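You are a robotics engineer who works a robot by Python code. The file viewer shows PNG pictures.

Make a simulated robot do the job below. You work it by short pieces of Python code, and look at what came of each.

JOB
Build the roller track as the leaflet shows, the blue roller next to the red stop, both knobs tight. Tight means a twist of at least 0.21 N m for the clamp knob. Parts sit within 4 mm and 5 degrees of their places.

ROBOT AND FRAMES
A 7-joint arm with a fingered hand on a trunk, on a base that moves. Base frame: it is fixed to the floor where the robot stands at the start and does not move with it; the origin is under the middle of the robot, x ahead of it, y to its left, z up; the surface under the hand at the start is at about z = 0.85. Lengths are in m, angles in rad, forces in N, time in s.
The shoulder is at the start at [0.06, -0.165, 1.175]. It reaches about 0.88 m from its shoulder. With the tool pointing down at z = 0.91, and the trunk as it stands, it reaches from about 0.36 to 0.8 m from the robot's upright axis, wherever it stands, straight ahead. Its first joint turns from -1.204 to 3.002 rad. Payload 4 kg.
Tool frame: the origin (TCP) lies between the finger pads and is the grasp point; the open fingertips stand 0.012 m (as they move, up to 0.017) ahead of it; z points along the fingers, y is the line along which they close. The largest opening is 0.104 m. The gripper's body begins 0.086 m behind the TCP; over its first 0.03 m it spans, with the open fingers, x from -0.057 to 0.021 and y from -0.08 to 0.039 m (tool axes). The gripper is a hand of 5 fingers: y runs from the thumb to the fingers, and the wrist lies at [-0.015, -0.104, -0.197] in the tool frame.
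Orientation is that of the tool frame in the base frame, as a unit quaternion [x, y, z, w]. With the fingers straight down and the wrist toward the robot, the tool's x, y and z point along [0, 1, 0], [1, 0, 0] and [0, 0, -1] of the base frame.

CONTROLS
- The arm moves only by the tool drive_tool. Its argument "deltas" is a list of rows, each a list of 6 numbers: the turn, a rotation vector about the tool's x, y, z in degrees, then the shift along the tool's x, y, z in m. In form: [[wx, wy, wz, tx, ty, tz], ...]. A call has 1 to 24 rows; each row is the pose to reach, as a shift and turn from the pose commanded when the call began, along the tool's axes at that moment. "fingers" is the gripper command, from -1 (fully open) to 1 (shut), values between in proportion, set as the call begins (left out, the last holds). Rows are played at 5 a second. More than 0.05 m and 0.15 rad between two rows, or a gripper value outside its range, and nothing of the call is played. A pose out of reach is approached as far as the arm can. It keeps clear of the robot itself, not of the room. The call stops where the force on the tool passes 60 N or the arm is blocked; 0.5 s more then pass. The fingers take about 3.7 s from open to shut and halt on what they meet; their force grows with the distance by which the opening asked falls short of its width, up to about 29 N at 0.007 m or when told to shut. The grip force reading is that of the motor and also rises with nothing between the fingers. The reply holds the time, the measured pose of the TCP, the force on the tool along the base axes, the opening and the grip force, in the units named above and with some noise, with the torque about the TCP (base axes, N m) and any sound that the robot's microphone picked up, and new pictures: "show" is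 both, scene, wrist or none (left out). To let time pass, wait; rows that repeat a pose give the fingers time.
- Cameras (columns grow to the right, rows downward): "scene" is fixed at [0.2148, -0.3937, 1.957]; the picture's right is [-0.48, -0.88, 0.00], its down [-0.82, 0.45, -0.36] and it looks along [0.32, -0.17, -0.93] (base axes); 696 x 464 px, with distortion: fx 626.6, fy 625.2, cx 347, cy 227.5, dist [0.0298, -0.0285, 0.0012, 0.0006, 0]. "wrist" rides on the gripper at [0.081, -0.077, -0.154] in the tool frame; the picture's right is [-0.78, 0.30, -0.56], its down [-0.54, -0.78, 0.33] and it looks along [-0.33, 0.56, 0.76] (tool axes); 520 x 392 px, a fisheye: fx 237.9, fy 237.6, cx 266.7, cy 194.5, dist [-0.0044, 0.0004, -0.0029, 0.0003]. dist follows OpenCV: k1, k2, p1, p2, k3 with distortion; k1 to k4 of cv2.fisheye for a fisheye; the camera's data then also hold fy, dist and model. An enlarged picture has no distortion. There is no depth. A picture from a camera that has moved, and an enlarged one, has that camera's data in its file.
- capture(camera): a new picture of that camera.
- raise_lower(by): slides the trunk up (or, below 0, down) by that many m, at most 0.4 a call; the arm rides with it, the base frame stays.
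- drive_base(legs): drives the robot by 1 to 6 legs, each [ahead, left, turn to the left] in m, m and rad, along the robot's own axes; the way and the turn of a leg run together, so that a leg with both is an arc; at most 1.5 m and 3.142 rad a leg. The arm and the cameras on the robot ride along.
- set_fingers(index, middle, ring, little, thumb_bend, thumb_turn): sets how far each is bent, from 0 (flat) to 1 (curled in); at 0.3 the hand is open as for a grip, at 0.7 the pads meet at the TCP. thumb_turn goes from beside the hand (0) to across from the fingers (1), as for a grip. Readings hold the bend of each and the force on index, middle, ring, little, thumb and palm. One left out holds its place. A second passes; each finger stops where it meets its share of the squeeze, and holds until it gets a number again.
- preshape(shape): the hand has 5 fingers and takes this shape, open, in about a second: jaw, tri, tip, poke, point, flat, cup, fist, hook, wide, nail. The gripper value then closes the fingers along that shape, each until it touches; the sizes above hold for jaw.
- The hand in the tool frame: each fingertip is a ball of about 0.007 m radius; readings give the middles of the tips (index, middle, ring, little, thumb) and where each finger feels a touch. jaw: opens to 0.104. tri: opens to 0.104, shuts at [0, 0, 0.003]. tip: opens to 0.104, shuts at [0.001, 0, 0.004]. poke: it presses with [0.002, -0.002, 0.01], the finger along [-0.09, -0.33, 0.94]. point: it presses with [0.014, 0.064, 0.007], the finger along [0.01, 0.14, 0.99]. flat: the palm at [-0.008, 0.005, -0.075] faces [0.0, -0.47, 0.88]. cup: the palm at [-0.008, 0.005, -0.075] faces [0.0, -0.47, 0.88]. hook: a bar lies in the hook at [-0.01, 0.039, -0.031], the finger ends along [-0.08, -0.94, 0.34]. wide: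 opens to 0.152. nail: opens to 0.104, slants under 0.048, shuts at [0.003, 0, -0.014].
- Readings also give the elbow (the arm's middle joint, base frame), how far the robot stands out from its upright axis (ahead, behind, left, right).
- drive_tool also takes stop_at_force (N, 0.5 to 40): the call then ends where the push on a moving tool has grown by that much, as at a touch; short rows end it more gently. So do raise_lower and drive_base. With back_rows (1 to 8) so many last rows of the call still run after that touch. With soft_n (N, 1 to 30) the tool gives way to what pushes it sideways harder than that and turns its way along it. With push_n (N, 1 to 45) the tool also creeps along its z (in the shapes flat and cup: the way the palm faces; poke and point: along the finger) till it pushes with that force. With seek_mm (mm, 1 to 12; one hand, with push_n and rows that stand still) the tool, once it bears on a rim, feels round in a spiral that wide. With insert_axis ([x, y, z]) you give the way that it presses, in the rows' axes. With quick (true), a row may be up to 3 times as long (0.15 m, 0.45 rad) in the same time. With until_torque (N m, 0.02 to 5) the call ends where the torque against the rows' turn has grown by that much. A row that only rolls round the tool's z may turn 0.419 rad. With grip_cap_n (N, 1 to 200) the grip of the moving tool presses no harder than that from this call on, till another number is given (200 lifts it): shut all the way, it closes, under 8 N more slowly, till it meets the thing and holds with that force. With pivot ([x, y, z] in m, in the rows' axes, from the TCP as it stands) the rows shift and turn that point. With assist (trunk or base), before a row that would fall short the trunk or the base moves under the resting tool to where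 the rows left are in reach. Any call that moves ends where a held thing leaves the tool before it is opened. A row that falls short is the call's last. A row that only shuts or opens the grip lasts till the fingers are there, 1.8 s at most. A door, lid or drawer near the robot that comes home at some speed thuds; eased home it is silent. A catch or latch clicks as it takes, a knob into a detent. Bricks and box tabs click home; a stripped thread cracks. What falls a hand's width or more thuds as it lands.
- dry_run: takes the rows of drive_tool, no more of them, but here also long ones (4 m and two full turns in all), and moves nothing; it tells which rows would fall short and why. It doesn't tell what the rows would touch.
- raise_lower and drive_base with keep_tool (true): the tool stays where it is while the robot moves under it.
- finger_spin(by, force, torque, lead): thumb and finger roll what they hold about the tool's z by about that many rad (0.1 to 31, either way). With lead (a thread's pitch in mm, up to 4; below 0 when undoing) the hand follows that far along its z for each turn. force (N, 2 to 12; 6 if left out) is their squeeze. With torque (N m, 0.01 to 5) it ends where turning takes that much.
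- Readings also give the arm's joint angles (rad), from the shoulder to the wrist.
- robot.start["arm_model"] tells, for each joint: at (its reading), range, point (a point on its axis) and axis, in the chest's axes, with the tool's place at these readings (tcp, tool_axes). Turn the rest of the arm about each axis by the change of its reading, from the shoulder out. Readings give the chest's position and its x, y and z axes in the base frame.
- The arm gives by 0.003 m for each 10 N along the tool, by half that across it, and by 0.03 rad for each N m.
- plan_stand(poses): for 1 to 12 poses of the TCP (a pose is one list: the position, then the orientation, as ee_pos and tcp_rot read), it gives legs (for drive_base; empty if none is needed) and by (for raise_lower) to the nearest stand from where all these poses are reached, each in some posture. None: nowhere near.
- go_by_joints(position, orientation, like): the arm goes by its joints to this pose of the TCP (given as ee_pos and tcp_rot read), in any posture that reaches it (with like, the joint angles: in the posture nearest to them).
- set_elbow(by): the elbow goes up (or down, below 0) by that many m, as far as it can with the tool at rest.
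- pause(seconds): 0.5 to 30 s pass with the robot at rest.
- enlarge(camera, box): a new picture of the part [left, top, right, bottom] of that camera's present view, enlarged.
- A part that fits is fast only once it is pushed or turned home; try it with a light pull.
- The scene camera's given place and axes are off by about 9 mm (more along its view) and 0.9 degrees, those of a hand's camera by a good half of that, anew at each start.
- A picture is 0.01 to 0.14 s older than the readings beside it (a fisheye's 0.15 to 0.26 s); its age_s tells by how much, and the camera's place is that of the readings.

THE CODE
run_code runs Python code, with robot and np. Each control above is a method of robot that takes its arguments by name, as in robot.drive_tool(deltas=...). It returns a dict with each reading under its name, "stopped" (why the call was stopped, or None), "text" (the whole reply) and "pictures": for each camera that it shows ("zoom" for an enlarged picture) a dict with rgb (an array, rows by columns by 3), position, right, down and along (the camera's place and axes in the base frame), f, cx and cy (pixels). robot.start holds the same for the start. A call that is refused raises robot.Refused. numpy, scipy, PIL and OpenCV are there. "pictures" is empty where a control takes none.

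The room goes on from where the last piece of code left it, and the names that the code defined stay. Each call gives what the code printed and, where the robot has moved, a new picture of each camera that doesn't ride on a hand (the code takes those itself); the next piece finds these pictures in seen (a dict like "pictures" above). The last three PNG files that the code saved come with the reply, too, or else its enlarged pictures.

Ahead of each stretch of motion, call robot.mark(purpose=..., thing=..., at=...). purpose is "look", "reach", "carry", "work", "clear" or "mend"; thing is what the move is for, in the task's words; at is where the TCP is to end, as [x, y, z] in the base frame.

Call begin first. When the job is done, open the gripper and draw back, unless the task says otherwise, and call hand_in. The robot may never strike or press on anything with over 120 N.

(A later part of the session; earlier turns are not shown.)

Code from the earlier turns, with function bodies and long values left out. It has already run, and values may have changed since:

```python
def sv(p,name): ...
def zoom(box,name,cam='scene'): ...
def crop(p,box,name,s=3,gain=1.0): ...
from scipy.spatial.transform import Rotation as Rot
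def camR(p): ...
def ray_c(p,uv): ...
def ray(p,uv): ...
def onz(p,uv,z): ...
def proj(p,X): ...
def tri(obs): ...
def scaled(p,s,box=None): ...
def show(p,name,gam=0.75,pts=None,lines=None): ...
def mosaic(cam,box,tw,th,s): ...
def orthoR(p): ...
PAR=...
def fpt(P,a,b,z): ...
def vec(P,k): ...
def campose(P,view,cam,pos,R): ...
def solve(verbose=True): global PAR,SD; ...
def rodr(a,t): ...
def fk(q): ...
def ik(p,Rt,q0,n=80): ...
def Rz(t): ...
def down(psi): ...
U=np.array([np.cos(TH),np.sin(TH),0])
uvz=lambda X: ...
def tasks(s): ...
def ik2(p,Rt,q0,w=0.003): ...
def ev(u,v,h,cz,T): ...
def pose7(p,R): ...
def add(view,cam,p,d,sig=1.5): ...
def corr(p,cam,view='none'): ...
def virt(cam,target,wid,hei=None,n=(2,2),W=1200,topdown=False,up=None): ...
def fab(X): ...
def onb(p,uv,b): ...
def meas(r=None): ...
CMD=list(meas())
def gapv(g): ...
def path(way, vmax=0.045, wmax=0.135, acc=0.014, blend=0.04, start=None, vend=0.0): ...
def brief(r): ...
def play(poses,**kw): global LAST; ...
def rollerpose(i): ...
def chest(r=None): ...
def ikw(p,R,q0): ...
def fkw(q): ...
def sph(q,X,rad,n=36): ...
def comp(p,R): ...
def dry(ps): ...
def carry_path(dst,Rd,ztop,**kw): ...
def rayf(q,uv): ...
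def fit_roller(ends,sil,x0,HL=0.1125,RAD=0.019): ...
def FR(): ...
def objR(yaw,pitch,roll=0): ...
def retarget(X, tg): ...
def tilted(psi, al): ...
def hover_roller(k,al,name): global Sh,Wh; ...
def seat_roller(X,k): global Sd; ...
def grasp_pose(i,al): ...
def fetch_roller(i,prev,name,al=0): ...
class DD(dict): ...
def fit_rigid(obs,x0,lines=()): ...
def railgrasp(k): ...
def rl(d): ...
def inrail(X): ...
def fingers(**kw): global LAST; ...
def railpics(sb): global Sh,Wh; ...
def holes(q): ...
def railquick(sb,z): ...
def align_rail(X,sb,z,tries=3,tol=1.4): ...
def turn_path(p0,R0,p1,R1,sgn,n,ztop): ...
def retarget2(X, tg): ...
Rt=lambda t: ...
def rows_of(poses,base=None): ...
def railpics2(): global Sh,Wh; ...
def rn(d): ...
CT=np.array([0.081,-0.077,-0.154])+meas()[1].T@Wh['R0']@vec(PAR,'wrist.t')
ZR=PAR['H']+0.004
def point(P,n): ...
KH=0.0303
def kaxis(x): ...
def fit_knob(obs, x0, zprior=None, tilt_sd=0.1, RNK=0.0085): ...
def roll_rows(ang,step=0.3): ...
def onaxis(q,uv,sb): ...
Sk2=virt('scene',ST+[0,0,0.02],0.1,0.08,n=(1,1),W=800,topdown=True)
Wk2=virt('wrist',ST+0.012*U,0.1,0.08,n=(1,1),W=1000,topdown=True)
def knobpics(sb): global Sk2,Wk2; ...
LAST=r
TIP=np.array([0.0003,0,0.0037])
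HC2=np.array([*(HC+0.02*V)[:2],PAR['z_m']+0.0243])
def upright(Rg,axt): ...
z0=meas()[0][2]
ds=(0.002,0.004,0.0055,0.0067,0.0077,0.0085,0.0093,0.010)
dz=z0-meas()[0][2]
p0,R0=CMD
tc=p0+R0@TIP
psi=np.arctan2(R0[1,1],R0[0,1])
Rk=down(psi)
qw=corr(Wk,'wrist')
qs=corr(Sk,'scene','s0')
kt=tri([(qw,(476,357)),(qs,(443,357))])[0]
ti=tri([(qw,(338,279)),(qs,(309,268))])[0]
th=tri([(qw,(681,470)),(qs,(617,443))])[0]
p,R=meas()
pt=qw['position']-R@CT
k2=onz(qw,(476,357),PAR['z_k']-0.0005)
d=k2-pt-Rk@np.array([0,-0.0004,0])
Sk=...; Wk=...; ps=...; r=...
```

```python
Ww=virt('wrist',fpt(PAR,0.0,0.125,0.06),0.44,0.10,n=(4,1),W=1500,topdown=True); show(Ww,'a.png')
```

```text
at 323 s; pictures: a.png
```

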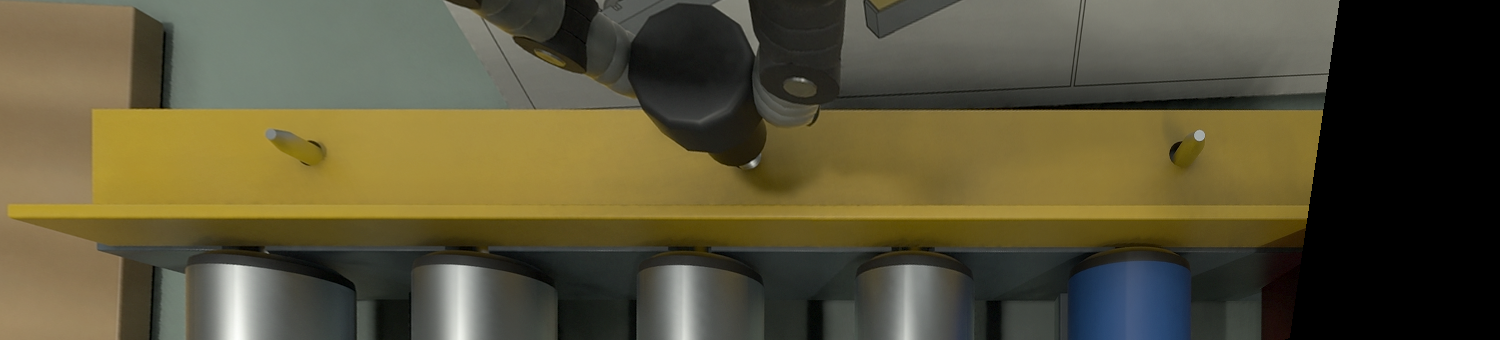

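```python
add('w33','wrist',Ww,{'F_pr':(1199,135.5),'F_pl':(271,134),'F_il':(97,250)},1.2); add('w33','wrist',Wk,{'F_sb':(509,656)},3)
solve(False); qw=corr(Wk,'wrist','w33'); qs=corr(Sk,'scene','s0'); print(vec(PAR,'w33.t'),proj(qw,point(PAR,'F_sb')),proj(qs,point(PAR,'F_sb')))
p,R=meas(); pt=fab(qw['position']-R@CT); print('tcp by cam',pt,'reading',fab(p))
ob=[(qw,KH-0.001,0.0148,[(305,219),(402,226),(484,281),(226,259),(177,333),(167,420)]),(qw,0,None,[(398,650),(430,677),(470,685),(510,675),(545,645),(561,600),(552,556)]),
    (qs,KH-0.001,0.0148,[(410,179),(470,183),(520,219),(546,274),(354,204),(316,255)]),(qs,0,None,[(293,425),(303,457),(330,481),(360,488),(395,481),(417,464)])]
Xk=fit_knob(ob,[0,PAR['Pb'],0.072],RNK=0.0089); print(PAR['Pb'])
```

```text
rms 0.4550314540550284 bad []
[ 0.0003 -0.0002 -0.0006] [[509.8036 655.9499]] [[329.233  466.0318]]
tcp by cam [-0.0008  0.1278  0.099 ] reading [-0.001   0.1261  0.1007]
knob bottom [0.0004 0.1262 0.0723] slopes [ 0.0061 -0.0106] neck r 0.009152244351029399 res [ 2.8  1.5  0.8  2.3  0.3 -1.1 -3.1 -1.2 -0.9 -0.5  0.2  0.3 -1.2 -2.2 -0.7 -1.  -0.5 -1.7  0.2 -0.3  1.9  2.2  1.3  1.2  0.6  0.1 -0.1  0.8]
0.12727235012029248
at 323 s; pictures: none, as the robot has not moved
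```

```python
p0,R0=CMD; dd=FR()@np.array([-0.0003,0.0007,0]); zh=meas()[0][2]
r=play([(p0+dd-[0,0,d],R0) for d in(0.0015,0.003,0.0045,0.0055,0.0065,0.0075,0.0085,0.0095,0.0105,0.0115,0.0125)],stop_at_force=3); dz=zh-meas()[0][2]; print(r['fingertips'],'sank',dz,fab(meas()[0]))
if r['stopped']: CMD[:]=[p0+dd-[0,0,dz],R0]
knobpics(1)
qs=corr(Sk2,'scene','s0')
def ring(q,sb,z,rad):
    t=np.linspace(0,2*np.pi,40); P=proj(q,[fpt(PAR,rad*np.cos(a),sb*PAR['Pb']+rad*np.sin(a),z) for a in t]); return list(zip(P[:-1],P[1:]))
show(qs,'b.png',0.55,lines=ring(qs,1,0.0635,0.009)+ring(qs,1,0.0635+KH-0.001,0.0148))
for a in(100,140): print(a,end=' '); dry(roll_rows(np.radians(a)))
```

```text
t 325.4 pos [ 0.6091 -0.8503  0.9464] cmd-meas [0. 0. 0.] [0. 0. 0.] F [0.9, 0.8, -0.4] M [0.05, -0.03, -0.01] gap 0.0236 gf 8.2 ff [8.7, 0.0, 0.0, 0.0, 6.9, 0.1] q [1.236, 0.92, -1.588, 0.73, 2.339, -1.208, -1.669] STOP: stopped in row 10: the force on the tool changed by as much as was asked; the commanded pose now lies on the row's line, as far along as the tool got
    ['touch: [[0.0003, 0.0137, 0.0056], -, -, -, [0.002, -0.0154, 0.0036]]', "joints allow a turn about the tool's z of: [0.873, -0.175]", "stopped in row 10: the force on the tool changed by as much as was asked; the commanded pose now lies on the row's line, as far along as the tool got"]
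[[0.0, 0.0181, 0.0039], [-0.0084, -0.0015, -0.0588], [-0.0244, -0.0045, -0.065], [-0.0376, -0.0055, -0.07], [-0.0003, -0.0217, 0.0031]] sank 0.007299999999999973 [0.0012 0.1277 0.0934]
100 every row is in reach
140 every row is in reach
at 325 s; pictures: scene, a.png, b.png
```

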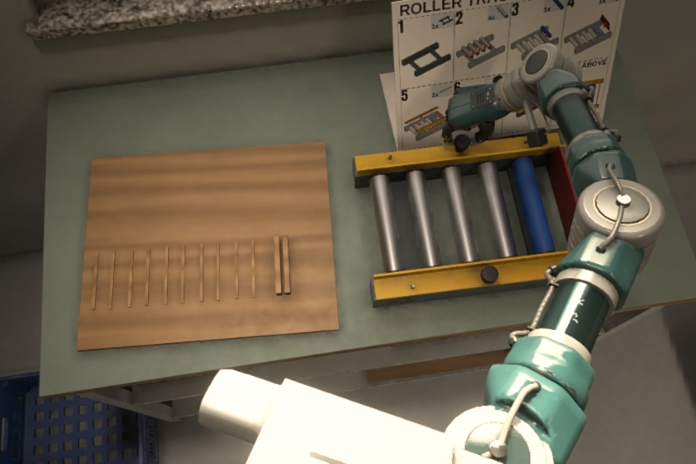

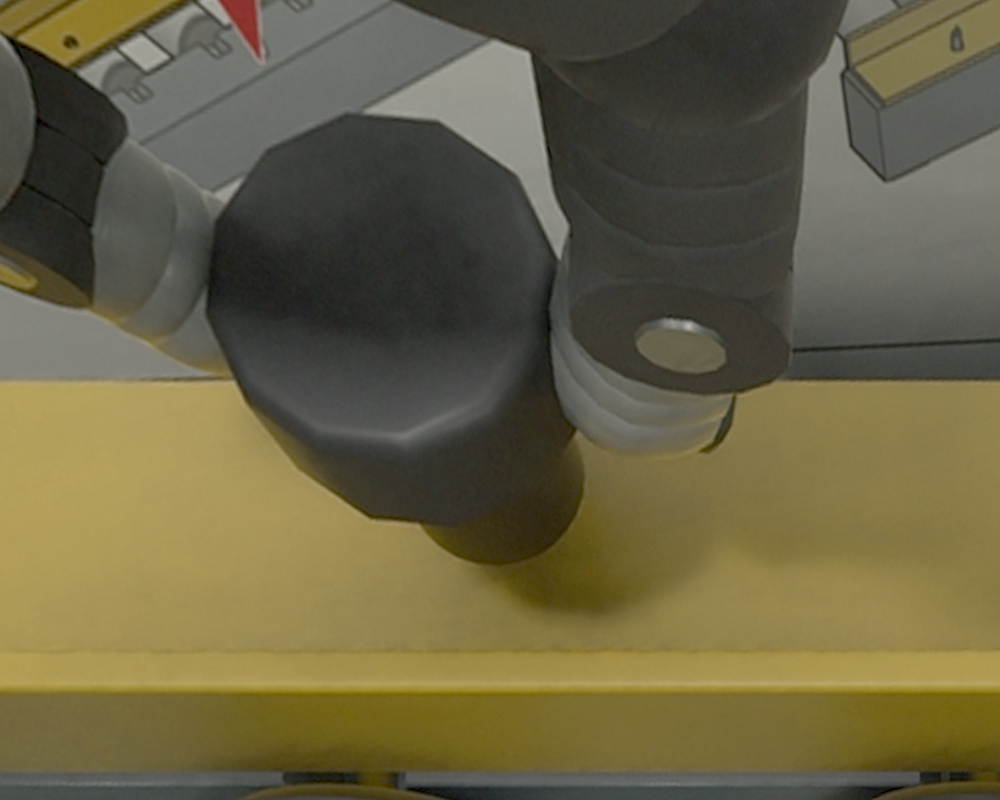

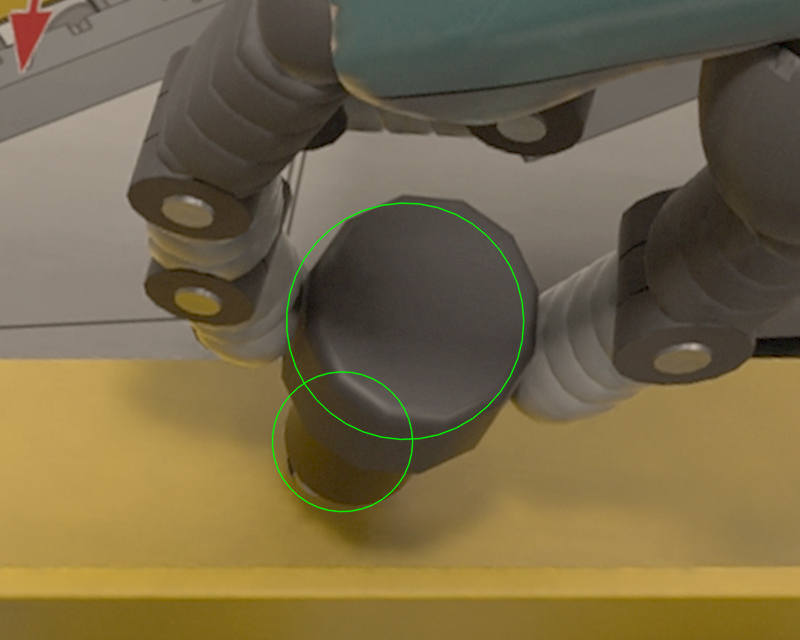

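```python
import inspect
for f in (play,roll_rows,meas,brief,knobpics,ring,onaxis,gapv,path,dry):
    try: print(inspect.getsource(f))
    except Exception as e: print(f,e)
print(CMD, fab(CMD[0]))
print(PAR)
print(LAST['text'])
```

```text
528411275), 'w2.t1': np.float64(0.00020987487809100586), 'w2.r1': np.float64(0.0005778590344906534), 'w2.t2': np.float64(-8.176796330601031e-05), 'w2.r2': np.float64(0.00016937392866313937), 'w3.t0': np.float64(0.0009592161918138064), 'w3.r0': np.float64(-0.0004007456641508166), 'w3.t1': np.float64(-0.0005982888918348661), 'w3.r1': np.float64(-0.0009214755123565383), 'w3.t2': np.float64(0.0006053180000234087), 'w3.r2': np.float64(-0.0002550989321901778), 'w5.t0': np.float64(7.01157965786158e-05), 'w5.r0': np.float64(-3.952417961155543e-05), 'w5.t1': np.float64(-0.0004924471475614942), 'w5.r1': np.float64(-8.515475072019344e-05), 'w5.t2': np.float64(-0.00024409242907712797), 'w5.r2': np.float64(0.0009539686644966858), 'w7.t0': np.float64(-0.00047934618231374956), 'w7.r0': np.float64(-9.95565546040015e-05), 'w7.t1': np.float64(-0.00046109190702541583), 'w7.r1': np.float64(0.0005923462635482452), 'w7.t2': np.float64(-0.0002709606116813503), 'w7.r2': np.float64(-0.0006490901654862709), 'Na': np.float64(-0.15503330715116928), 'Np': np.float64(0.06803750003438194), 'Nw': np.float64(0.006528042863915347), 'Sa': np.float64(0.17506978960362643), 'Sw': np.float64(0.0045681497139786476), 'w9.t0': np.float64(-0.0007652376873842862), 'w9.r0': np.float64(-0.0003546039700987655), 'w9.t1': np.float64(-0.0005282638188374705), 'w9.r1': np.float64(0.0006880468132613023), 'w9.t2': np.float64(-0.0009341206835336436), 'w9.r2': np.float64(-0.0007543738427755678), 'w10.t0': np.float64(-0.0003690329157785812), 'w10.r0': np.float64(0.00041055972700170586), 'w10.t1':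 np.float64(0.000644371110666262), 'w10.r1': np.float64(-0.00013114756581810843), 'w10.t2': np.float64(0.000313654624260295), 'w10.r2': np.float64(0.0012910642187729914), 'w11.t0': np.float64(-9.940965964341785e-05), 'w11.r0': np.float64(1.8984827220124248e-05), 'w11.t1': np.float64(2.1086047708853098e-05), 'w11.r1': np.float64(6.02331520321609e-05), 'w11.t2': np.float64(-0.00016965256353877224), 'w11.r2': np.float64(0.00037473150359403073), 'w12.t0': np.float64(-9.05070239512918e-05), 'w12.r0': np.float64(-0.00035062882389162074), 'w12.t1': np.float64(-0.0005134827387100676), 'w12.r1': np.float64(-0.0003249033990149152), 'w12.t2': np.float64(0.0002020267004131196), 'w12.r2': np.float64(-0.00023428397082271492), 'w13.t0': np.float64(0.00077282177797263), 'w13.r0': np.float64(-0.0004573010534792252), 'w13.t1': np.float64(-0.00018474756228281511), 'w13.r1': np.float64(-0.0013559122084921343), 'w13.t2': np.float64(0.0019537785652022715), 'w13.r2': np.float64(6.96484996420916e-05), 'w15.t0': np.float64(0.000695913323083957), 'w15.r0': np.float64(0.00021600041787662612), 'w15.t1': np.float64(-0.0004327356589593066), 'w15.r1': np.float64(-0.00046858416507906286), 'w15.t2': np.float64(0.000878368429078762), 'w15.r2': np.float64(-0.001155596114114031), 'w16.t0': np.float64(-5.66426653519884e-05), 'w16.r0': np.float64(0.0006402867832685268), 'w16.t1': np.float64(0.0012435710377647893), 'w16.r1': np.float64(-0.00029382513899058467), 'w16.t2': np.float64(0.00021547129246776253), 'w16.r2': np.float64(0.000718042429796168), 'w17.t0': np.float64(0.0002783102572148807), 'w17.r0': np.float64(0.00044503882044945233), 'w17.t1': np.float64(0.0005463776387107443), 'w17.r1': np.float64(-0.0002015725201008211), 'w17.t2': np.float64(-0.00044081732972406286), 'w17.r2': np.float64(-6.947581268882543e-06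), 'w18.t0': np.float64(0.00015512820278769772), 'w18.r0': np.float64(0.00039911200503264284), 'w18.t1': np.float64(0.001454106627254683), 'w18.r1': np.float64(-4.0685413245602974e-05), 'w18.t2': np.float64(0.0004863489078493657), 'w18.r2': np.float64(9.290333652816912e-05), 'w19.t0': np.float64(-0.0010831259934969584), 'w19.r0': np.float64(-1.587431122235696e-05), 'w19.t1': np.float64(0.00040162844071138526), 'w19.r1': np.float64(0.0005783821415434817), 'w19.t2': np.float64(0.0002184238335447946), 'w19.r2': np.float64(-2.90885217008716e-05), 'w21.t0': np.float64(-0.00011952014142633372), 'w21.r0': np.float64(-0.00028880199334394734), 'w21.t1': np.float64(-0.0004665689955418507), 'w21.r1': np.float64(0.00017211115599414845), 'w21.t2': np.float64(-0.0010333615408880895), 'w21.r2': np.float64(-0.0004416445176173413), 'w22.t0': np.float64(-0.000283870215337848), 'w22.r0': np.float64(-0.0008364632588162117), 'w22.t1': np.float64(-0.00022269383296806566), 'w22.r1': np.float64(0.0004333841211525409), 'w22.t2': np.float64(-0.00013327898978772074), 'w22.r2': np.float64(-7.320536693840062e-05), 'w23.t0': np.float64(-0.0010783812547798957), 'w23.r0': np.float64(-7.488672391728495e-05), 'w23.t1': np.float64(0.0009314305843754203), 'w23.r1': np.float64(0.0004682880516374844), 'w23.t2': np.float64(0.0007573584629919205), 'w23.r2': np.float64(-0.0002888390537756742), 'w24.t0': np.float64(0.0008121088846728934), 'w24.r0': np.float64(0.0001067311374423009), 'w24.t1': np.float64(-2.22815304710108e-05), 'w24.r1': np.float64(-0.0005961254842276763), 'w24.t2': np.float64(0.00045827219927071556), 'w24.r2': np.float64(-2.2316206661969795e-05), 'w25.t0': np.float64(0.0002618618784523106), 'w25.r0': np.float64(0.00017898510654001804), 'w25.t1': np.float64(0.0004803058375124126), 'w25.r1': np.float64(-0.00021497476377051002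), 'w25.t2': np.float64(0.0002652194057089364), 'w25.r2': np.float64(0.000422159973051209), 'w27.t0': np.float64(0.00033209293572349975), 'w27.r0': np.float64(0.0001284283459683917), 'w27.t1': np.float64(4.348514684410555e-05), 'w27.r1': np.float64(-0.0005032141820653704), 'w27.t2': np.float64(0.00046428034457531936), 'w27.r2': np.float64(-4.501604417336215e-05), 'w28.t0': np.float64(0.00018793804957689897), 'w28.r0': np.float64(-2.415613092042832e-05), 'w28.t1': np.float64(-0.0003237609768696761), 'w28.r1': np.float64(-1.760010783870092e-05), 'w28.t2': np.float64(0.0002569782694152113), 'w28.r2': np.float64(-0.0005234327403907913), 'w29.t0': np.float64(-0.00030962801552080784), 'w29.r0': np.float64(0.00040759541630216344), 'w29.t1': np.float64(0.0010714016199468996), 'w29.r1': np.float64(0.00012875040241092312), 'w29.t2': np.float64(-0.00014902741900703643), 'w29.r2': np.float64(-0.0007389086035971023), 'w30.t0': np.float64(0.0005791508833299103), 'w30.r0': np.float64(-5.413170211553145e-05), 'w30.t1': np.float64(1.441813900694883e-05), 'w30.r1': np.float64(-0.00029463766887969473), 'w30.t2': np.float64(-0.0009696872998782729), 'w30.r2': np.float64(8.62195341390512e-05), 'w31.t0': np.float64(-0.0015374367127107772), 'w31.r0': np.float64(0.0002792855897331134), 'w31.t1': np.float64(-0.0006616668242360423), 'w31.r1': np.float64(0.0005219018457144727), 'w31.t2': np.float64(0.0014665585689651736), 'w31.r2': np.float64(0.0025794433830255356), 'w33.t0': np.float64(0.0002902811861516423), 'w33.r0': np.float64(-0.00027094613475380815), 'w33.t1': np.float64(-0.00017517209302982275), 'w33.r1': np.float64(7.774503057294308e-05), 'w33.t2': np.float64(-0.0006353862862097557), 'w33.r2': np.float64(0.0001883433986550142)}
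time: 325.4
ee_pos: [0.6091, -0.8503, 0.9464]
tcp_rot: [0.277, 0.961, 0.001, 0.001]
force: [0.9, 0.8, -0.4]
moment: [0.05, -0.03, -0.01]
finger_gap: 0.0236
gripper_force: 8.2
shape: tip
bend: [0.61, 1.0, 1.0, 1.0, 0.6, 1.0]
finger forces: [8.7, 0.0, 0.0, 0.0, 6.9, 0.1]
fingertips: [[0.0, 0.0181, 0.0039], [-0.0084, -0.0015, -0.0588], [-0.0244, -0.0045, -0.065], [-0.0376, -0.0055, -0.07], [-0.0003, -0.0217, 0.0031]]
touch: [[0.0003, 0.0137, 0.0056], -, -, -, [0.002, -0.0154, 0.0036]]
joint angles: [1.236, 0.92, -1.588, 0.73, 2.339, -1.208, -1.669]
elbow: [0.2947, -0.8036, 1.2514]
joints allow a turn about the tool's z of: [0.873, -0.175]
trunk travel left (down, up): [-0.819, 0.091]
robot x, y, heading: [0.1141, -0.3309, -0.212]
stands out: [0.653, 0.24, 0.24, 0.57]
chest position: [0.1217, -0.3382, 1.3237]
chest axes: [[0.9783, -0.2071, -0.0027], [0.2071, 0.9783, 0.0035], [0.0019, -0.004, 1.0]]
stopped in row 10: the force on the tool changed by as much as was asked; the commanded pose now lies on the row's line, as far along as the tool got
at 325 s; pictures: none, as the robot has not moved
```

```python
print(CMD, fab(CMD[0]))
knobpics(+1)
```

```text
[array([ 0.6099, -0.8491,  0.9461]), array([[-0.8531,  0.5217,  0.    ],
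       [ 0.5217,  0.8531,  0.    ],
       [ 0.    ,  0.    , -1.    ]])] [-0.0003  0.128   0.0931]
at 325 s; pictures: b.png, a.png
```

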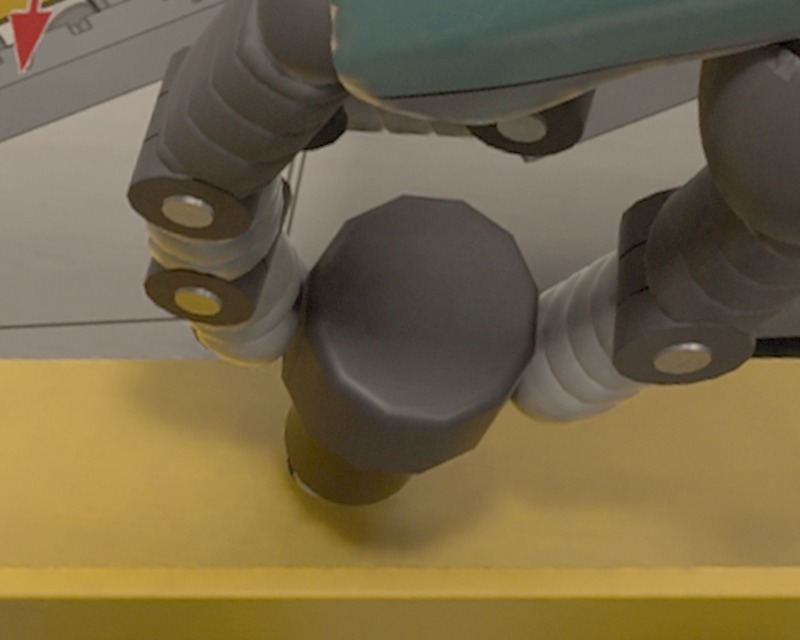

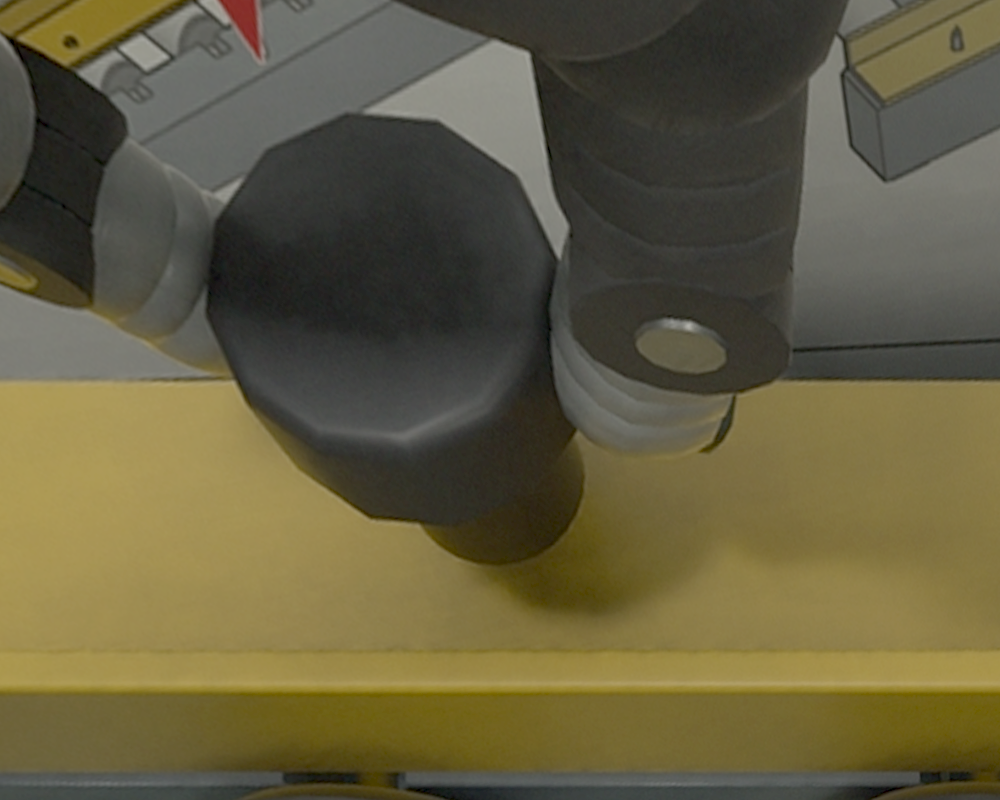

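```python
sh=FR()@np.array([-0.0012,-0.0003,0])
ps=roll_rows(np.radians(140),0.18)
ps=[(p+sh*min(1,(i+1)/3),R) for i,(p,R) in enumerate(ps)]
ok=dry(ps); print(ok,len(ps))
if ok:
    robot.mark(purpose='work',thing='second knob',at=list(map(float,fpt(PAR,0,PAR['Pb'],0.0845))))
    r=play(ps,push_n=3,until_torque=0.15)
    print(fab(meas()[0]))
    knobpics(+1)
```

```text
every row is in reach
True 15
t 328.9 pos [ 0.6063 -0.8502  0.9422] cmd-meas [0.0038 0.0024 0.0039] [0.0074 0.0086 0.0092] F [-3.2, 0.3, 2.6] M [0.04, 0.0, 0.02] gap 0.0224 gf 7.5 ff [7.8, 0.0, 0.0, 0.0, 8.4, 0.0] q [1.309, 0.958, -1.737, 1.429, 0.798, -1.346, 1.943] STOP: None
    ['touch: [[0.0022, 0.0123, 0.0049], -, -, -, [0.0003, -0.0158, 0.0031]]', "joints allow a turn about the tool's z of: [1.396, -1.222]"]
[0.0021 0.1251 0.0892]
at 329 s; pictures: scene, b.png, a.png
```

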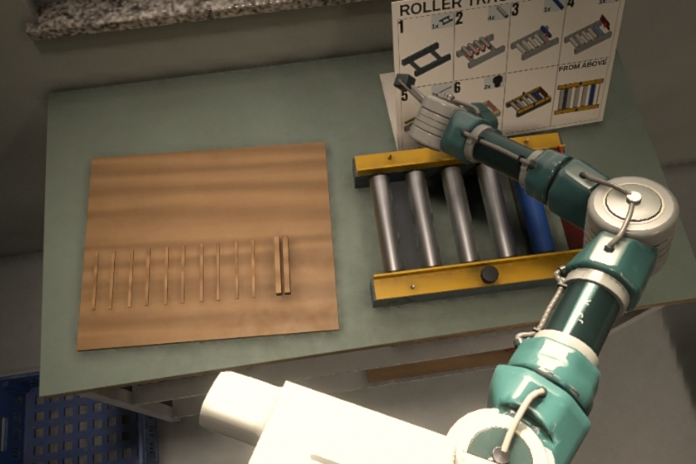

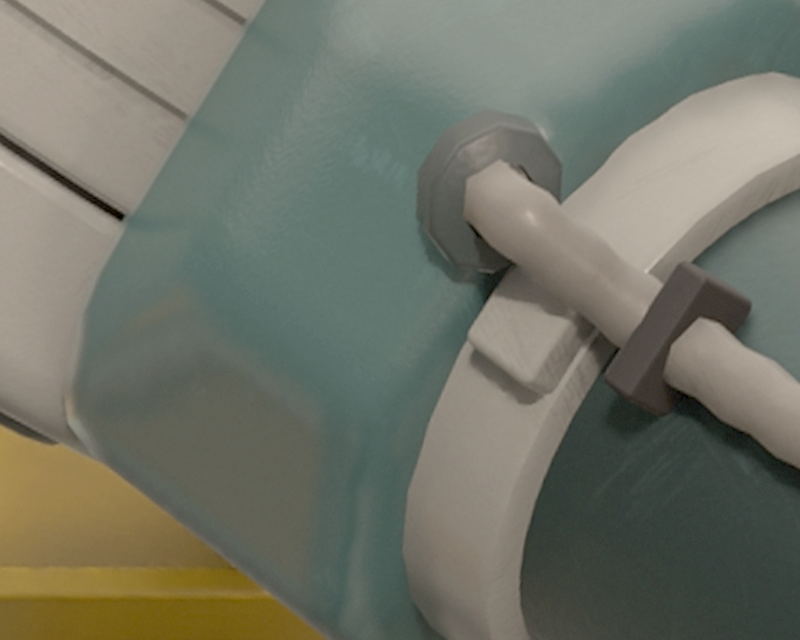

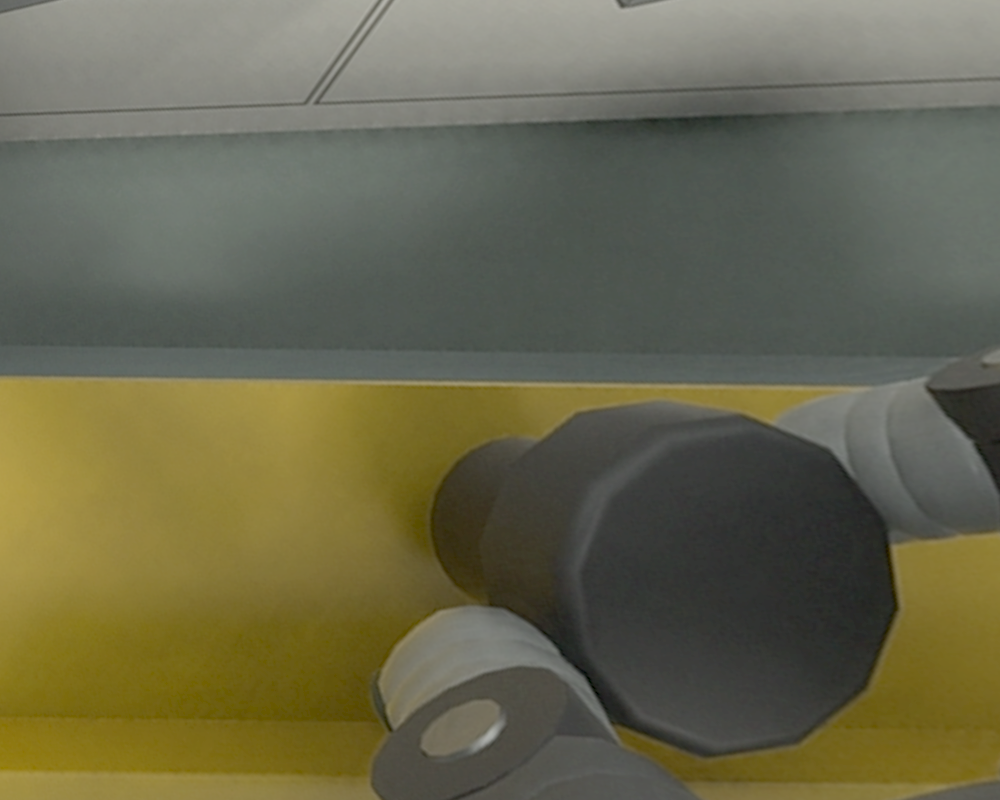

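```python
p,R=meas()
print('tcp by cam',fab(Wk2['position']-R@CT), 'reading',fab(p),'cmd',fab(CMD[0]))
print('top centre',onaxis(Wk2,(735,585),+1))
show(Wk2,'a.png',0.55,lines=ring(Wk2,1,0.092,0.0135)+ring(Wk2,1,0.092-KH,0.0075))
print(FR().T@np.array(LAST['force']))
print(LAST['text'])
```

```text
tcp by cam [0.005  0.1266 0.0864] reading [0.0021 0.1251 0.0892] cmd [-0.0015  0.1277  0.0931]
top centre [0.0001 0.1277 0.0971]
[ 0.891  -3.0881  2.6   ]
time: 328.9
ee_pos: [0.6063, -0.8502, 0.9422]
tcp_rot: [0.998, 0.07, 0.004, 0.004]
force: [-3.2, 0.3, 2.6]
moment: [0.04, 0.0, 0.02]
finger_gap: 0.0224
gripper_force: 7.5
shape: tip
bend: [0.61, 1.0, 1.0, 1.0, 0.61, 1.0]
finger forces: [7.8, 0.0, 0.0, 0.0, 8.4, 0.0]
fingertips: [[0.0, 0.0181, 0.0039], [-0.0084, -0.0015, -0.0588], [-0.0256, -0.0044, -0.0653], [-0.0376, -0.0055, -0.07], [-0.0009, -0.0205, 0.0031]]
touch: [[0.0022, 0.0123, 0.0049], -, -, -, [0.0003, -0.0158, 0.0031]]
joint angles: [1.309, 0.958, -1.737, 1.429, 0.798, -1.346, 1.943]
elbow: [0.2869, -0.81, 1.2635]
joints allow a turn about the tool's z of: [1.396, -1.222]
trunk travel left (down, up): [-0.819, 0.091]
robot x, y, heading: [0.114, -0.3309, -0.212]
stands out: [0.619, 0.24, 0.24, 0.505]
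chest position: [0.1204, -0.3387, 1.3244]
chest axes: [[0.9782, -0.2075, -0.0018], [0.2075, 0.9782, 0.0037], [0.001, -0.0039, 1.0]]
at 329 s; pictures: a.png
```

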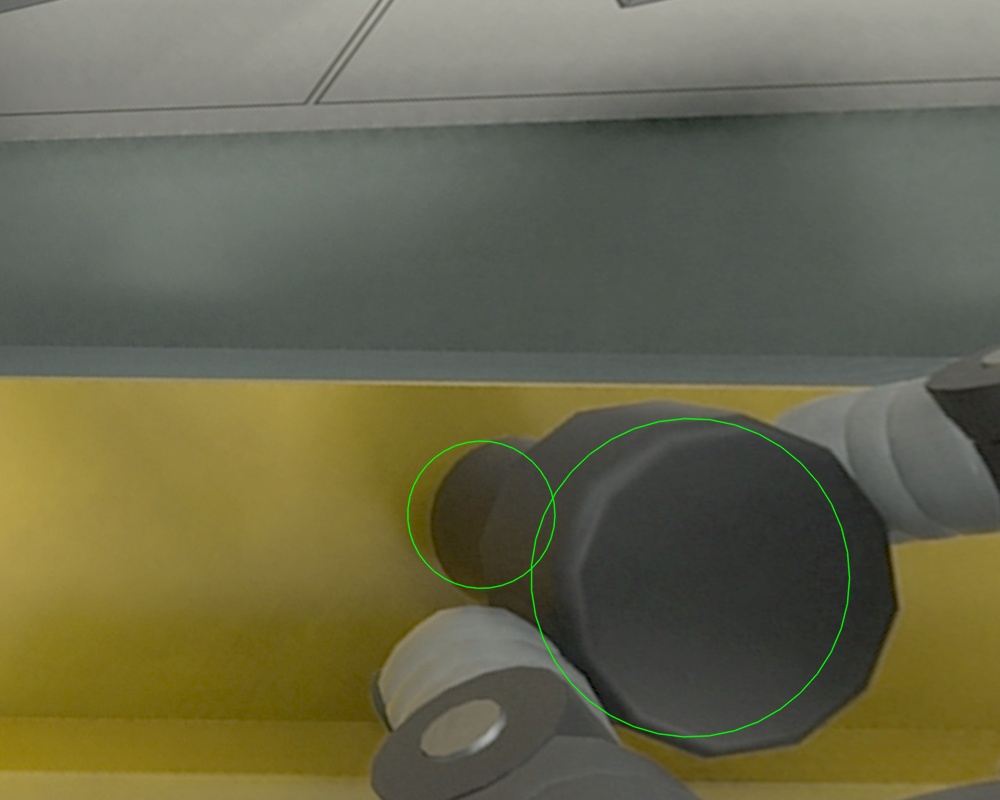

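```python
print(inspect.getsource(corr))
qw=corr(Wk2,'wrist',None)
print('tcp by cam',fab(qw['position']-R@CT), 'reading',fab(p),'cmd',fab(CMD[0]),CT)
print('top centre',onaxis(qw,(735,585),+1))
show(qw,'a.png',0.55,lines=ring(qw,1,0.092,0.0135)+ring(qw,1,0.092-KH,0.0075))
```

```text
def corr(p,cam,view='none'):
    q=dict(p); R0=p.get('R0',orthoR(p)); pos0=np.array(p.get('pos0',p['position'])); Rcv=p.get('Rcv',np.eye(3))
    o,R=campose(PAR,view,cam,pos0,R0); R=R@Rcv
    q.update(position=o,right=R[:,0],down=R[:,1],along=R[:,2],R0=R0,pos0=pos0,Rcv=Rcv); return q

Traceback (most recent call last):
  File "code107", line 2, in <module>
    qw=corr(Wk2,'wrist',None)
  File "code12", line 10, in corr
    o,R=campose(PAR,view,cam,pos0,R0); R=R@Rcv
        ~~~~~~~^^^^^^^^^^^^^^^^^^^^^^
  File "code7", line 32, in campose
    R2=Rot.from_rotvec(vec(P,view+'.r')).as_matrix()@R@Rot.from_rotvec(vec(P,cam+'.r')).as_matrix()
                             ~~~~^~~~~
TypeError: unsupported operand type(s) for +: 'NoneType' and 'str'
at 329 s; pictures: none, as the robot has not moved
```

```python
qw=corr(Wk2,'wrist')
print('tcp by cam',fab(qw['position']-R@CT), 'reading',fab(p),'cmd',fab(CMD[0]),CT)
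print('top centre',onaxis(qw,(735,585),+1))
show(qw,'a.png',0.55,lines=ring(qw,1,0.092,0.0135)+ring(qw,1,0.092-KH,0.0075))
```

```text
tcp by cam [0.0019 0.1279 0.0884] reading [0.0021 0.1251 0.0892] cmd [-0.0015  0.1277  0.0931] [ 0.0838 -0.0792 -0.1561]
top centre [0.0003 0.1284 0.0934]
at 329 s; pictures: a.png
```

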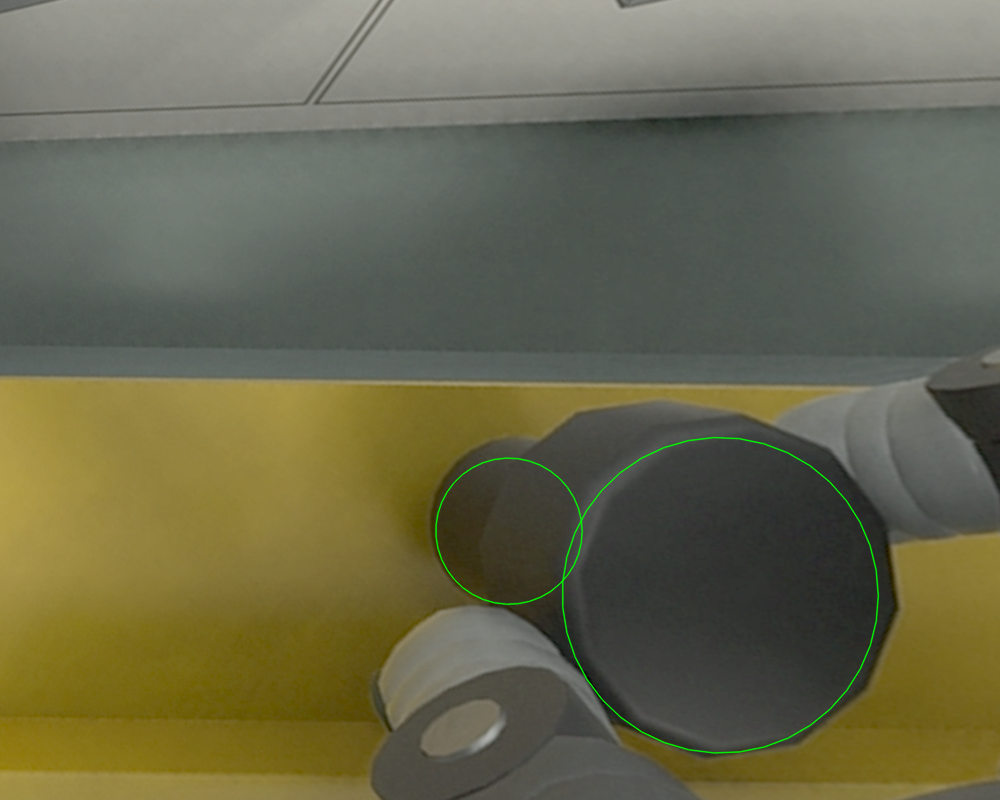

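```python
CMD[:]=[meas()[0],CMD[1]]
p0,R0=CMD[0].copy(),CMD[1].copy()
sh=FR()@np.array([-0.0008,-0.0007,0])
r=play([(p0+sh*0.5+[0,0,0.0012],R0),(p0+sh+[0,0,0.0024],R0),(p0+sh+[0,0,0.003],R0),(p0+sh+[0,0,0.003],R0),(p0+sh+[0,0,0.003],R0)])
knobpics(+1); qw=corr(Wk2,'wrist'); p,R=meas()
print('tcp by cam',fab(qw['position']-R@CT), 'reading',fab(p))
show(qw,'a.png',0.55,lines=ring(qw,1,0.092,0.0135)+ring(qw,1,0.092-KH,0.0075))
```

```text
t 330.1 pos [ 0.6071 -0.85    0.9434] cmd-meas [-0.0012  0.0008  0.0018] [0.0097 0.0047 0.0112] F [-3.2, -1.9, -3.5] M [0.01, 0.02, 0.04] gap 0.0215 gf 8.4 ff [8.3, 0.1, 0.0, 0.0, 7.2, 0.0] q [1.311, 0.96, -1.735, 1.436, 0.798, -1.354, 1.943] STOP: None
    ['mean force: [-2.3, -2.23, -2.87]', 'touch: [[0.001, 0.0144, 0.0047], -, -, -, [-0.0009, -0.0155, 0.0029]]', "joints allow a turn about the tool's z of: [1.396, -1.222]"]
tcp by cam [0.0019 0.1268 0.0902] reading [0.0016 0.1258 0.0904]
at 330 s; pictures: scene, b.png, a.png
```

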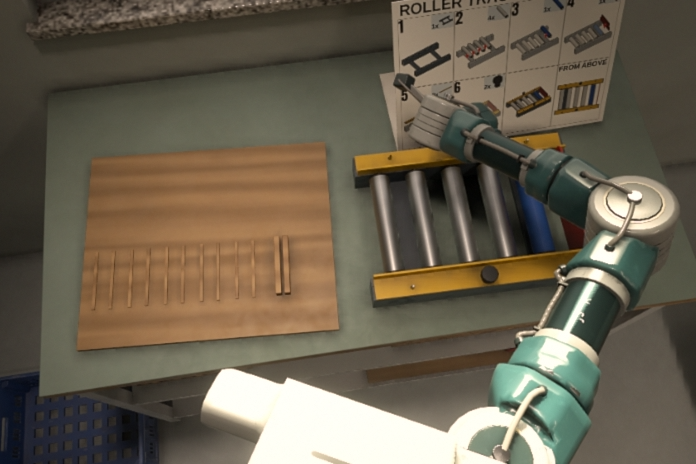

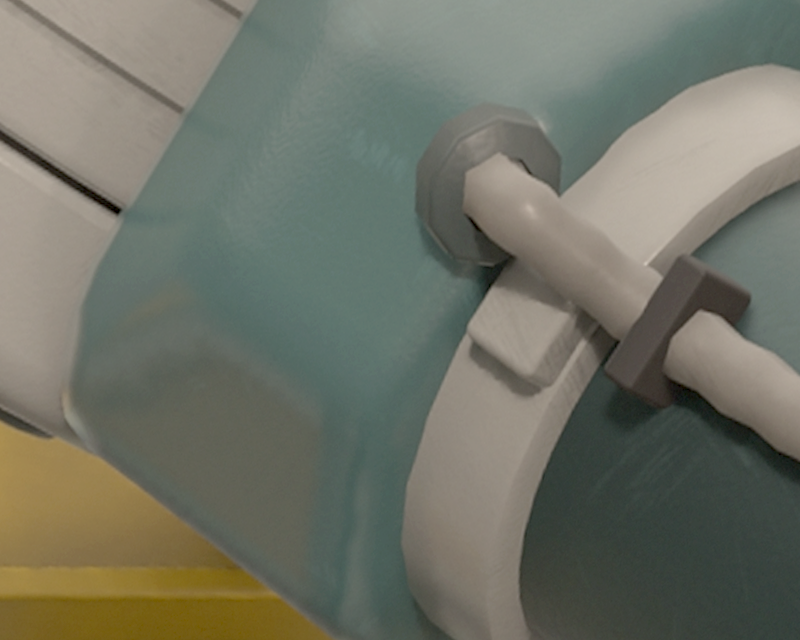

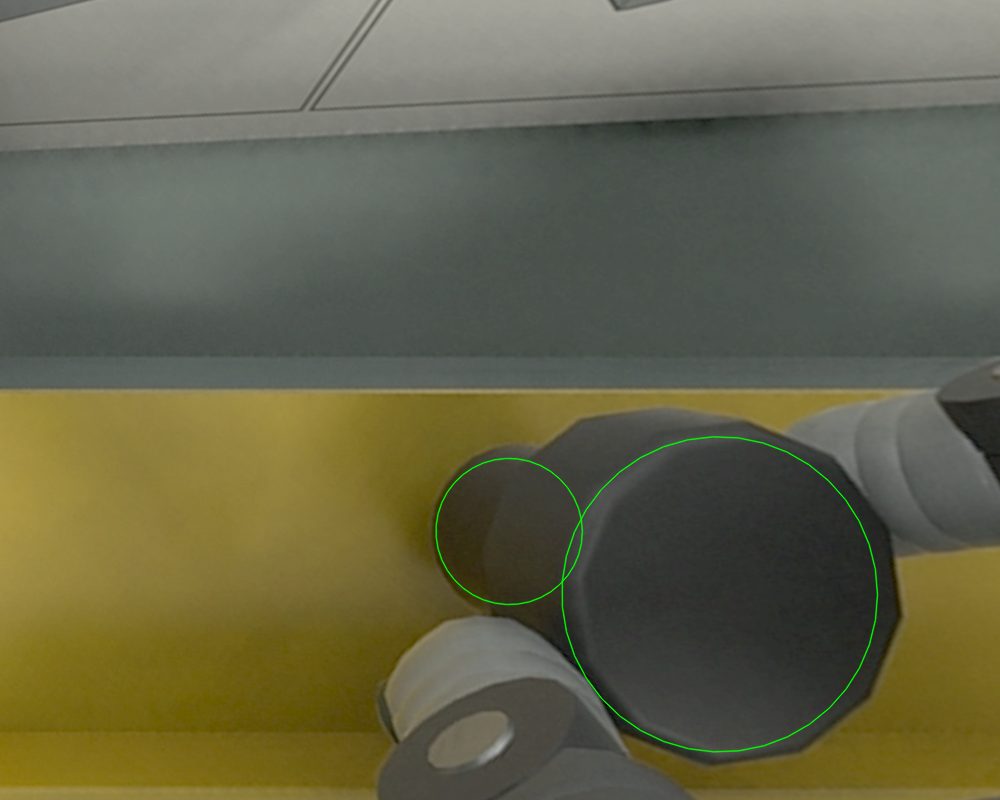

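```python
p1=p0+FR()@np.array([-0.0001,-0.0008,0])+[0,0,0.001]
r=play([((CMD[0]+p1)/2,R0),(p1,R0)])
r=robot.finger_spin(by=19,force=6,torque=0.08,lead=1.4); LAST=r
print(r['text'])
CMD[:]=meas()
knobpics(+1); qw=corr(Wk2,'wrist'); p,R=meas()
print('tcp by cam',fab(qw['position']-R@CT), 'reading',fab(p))
show(qw,'a.png',0.55,lines=ring(qw,1,ZR+KH,0.0135)+ring(qw,1,ZR,0.0075))
```

```text
t 330.8 pos [ 0.6059 -0.8501  0.9425] cmd-meas [-0.0003  0.0003  0.0007] [0.0095 0.0067 0.0112] F [-3.0, -1.2, 0.2] M [0.03, 0.01, 0.0] gap 0.0217 gf 8.5 ff [8.2, 0.0, 0.0, 0.0, 8.0, 0.0] q [1.307, 0.96, -1.735, 1.436, 0.796, -1.351, 1.943] STOP: None
    ['touch: [[0.0013, 0.0138, 0.0046], -, -, -, [0.0008, -0.0152, 0.0034]]', "joints allow a turn about the tool's z of: [1.396, -1.222]"]
time: 380.4
ee_pos: [0.6083, -0.8485, 0.9388]
tcp_rot: [0.997, 0.071, 0.003, 0.001]
force: [-0.9, -0.1, -0.3]
moment: [0.0, 0.01, 0.01]
finger_gap: 0.0308
gripper_force: 0.0
shape: tip
bend: [0.56, 0.96, 0.97, 0.99, 0.56, 1.0]
finger forces: [0.0, 0.0, 0.0, 0.1, 0.0, 0.0]
fingertips: [[-0.0001, 0.0229, 0.005], [-0.008, -0.0026, -0.0514], [-0.0253, -0.0049, -0.0595], [-0.0367, -0.0074, -0.0657], [0.0006, -0.0253, 0.003]]
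joint angles: [1.302, 0.955, -1.733, 1.426, 0.798, -1.344, 1.941]
elbow: [0.2874, -0.8086, 1.2629]
trunk travel left (down, up): [-0.819, 0.091]
robot x, y, heading: [0.1139, -0.3309, -0.212]
stands out: [0.62, 0.24, 0.24, 0.504]
chest position: [0.1218, -0.3376, 1.3243]
chest axes: [[0.9782, -0.2075, -0.0029], [0.2075, 0.9782, 0.0033], [0.0022, -0.0039, 1.0]]
fingers rolled: 17.872
strokes: 25
stopped: the twist at the wrist rose to the torque asked for
tcp by cam [-0.0018  0.1269  0.0859] reading [-0.0002  0.1263  0.0858]
at 380 s; pictures: scene, b.png, a.png
```

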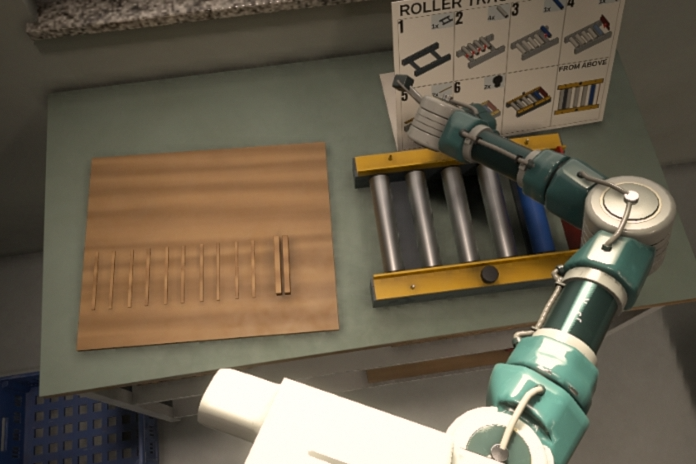

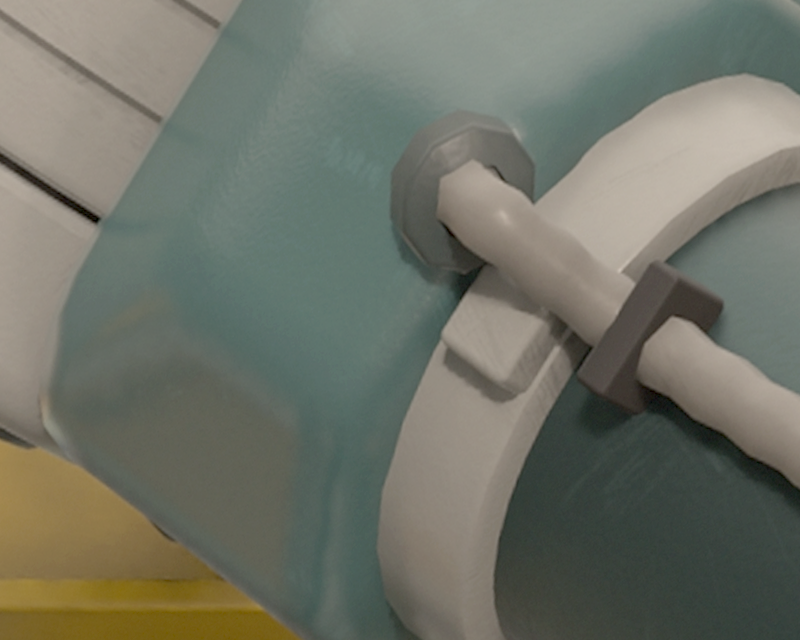

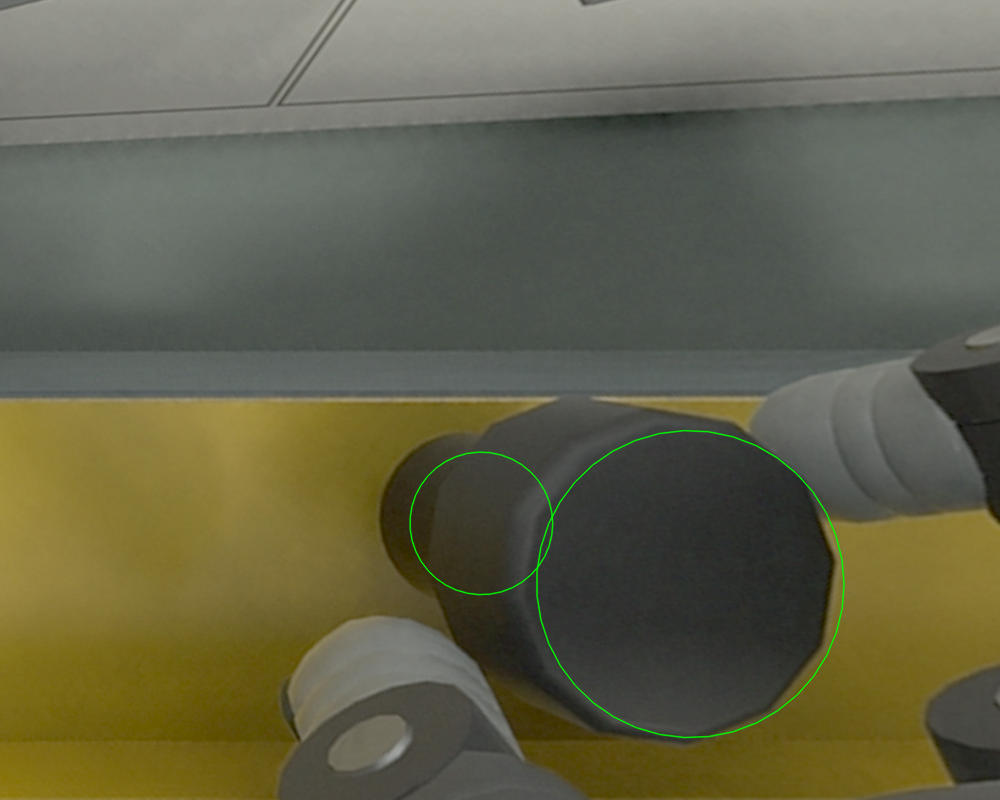

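```python
p0=CMD[0]+np.array([0,0,-0.001]); R0=CMD[1].copy()
r=play([(p0,R0)]*2,fingers=1,grip_cap_n=26)
print(r['finger_gap'],r['gripper_force'])
if r['gripper_force']<20:
    r=play([(p0,R0)]*2)
m0=np.array(r['moment'])
if r['gripper_force']>18 and r['finger_gap']>0.012:
    r=play([(p0,Rz(-0.035*k)@R0) for k in range(1,15)],until_torque=0.3)
    r=robot.pause(seconds=0.5); LAST=r; brief(r)
    print('turned',Rot.from_matrix(meas()[1]@R0.T).as_rotvec(),'m0',m0)
Wk_prev=Wk2
knobpics(+1); qw=corr(Wk2,'wrist'); p,R=meas()
print('tcp by cam',fab(qw['position']-R@CT), 'reading',fab(p))
show(qw,'a.png',0.55,lines=ring(qw,1,ZR+KH,0.0135)+ring(qw,1,ZR,0.0075))
```

```text
t 381.9 pos [ 0.6084 -0.8489  0.9385] cmd-meas [-0.0001  0.0004 -0.0007] [0. 0. 0.] F [-0.5, -0.8, 2.2] M [-0.03, -0.03, 0.03] gap 0.0225 gf 25.2 ff [23.8, 0.1, 0.0, 0.0, 22.0, 0.0] q [1.3, 0.955, -1.731, 1.426, 0.796, -1.342, 1.943] STOP: None
    ['touch: [[0.0004, 0.0158, 0.0033], -, -, -, [0.0004, -0.0136, 0.0036]]', "joints allow a turn about the tool's z of: [1.396, -1.222]"]
0.0225 25.2
t 386.4 pos [ 0.6073 -0.8486  0.9388] cmd-meas [ 0.001   0.0001 -0.001 ] [ 0.0004 -0.0014 -0.0083] F [0.7, -0.9, 2.8] M [-0.02, -0.01, 0.33] gap 0.0219 gf 25.8 ff [25.8, 0.0, 0.0, 0.1, 25.4, 0.1] q [1.283, 0.808, -1.67, 1.203, 0.942, -1.583, 2.22] STOP: None
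    ['touch: [[0.0018, 0.0143, 0.0041], -, -, -, [-0.0009, -0.0137, 0.003]]', "joints allow a turn about the tool's z of: [0.873, -1.745]"]
t 386.9 pos [ 0.6073 -0.8486  0.9388] cmd-meas [ 0.001   0.0001 -0.001 ] [-0.0019 -0.0031 -0.0083] F [0.2, -0.9, 3.2] M [-0.02, -0.03, 0.35] gap 0.0219 gf 25.9 ff [25.9, 0.0, 0.1, 0.0, 25.4, 0.0] q [1.283, 0.808, -1.67, 1.201, 0.942, -1.583, 2.218] STOP: None
    ['mean force: [0.38, -0.47, 2.64]', 'touch: [[0.0006, 0.0139, 0.0036], -, -, -, [-0.0007, -0.0141, 0.0031]]']
turned [ 0.0011  0.0035 -0.4817] m0 [-0.03 -0.03  0.03]
tcp by cam [0.0004 0.1271 0.085 ] reading [0.0002 0.1254 0.0858]
at 387 s; pictures: scene, b.png, a.png
```

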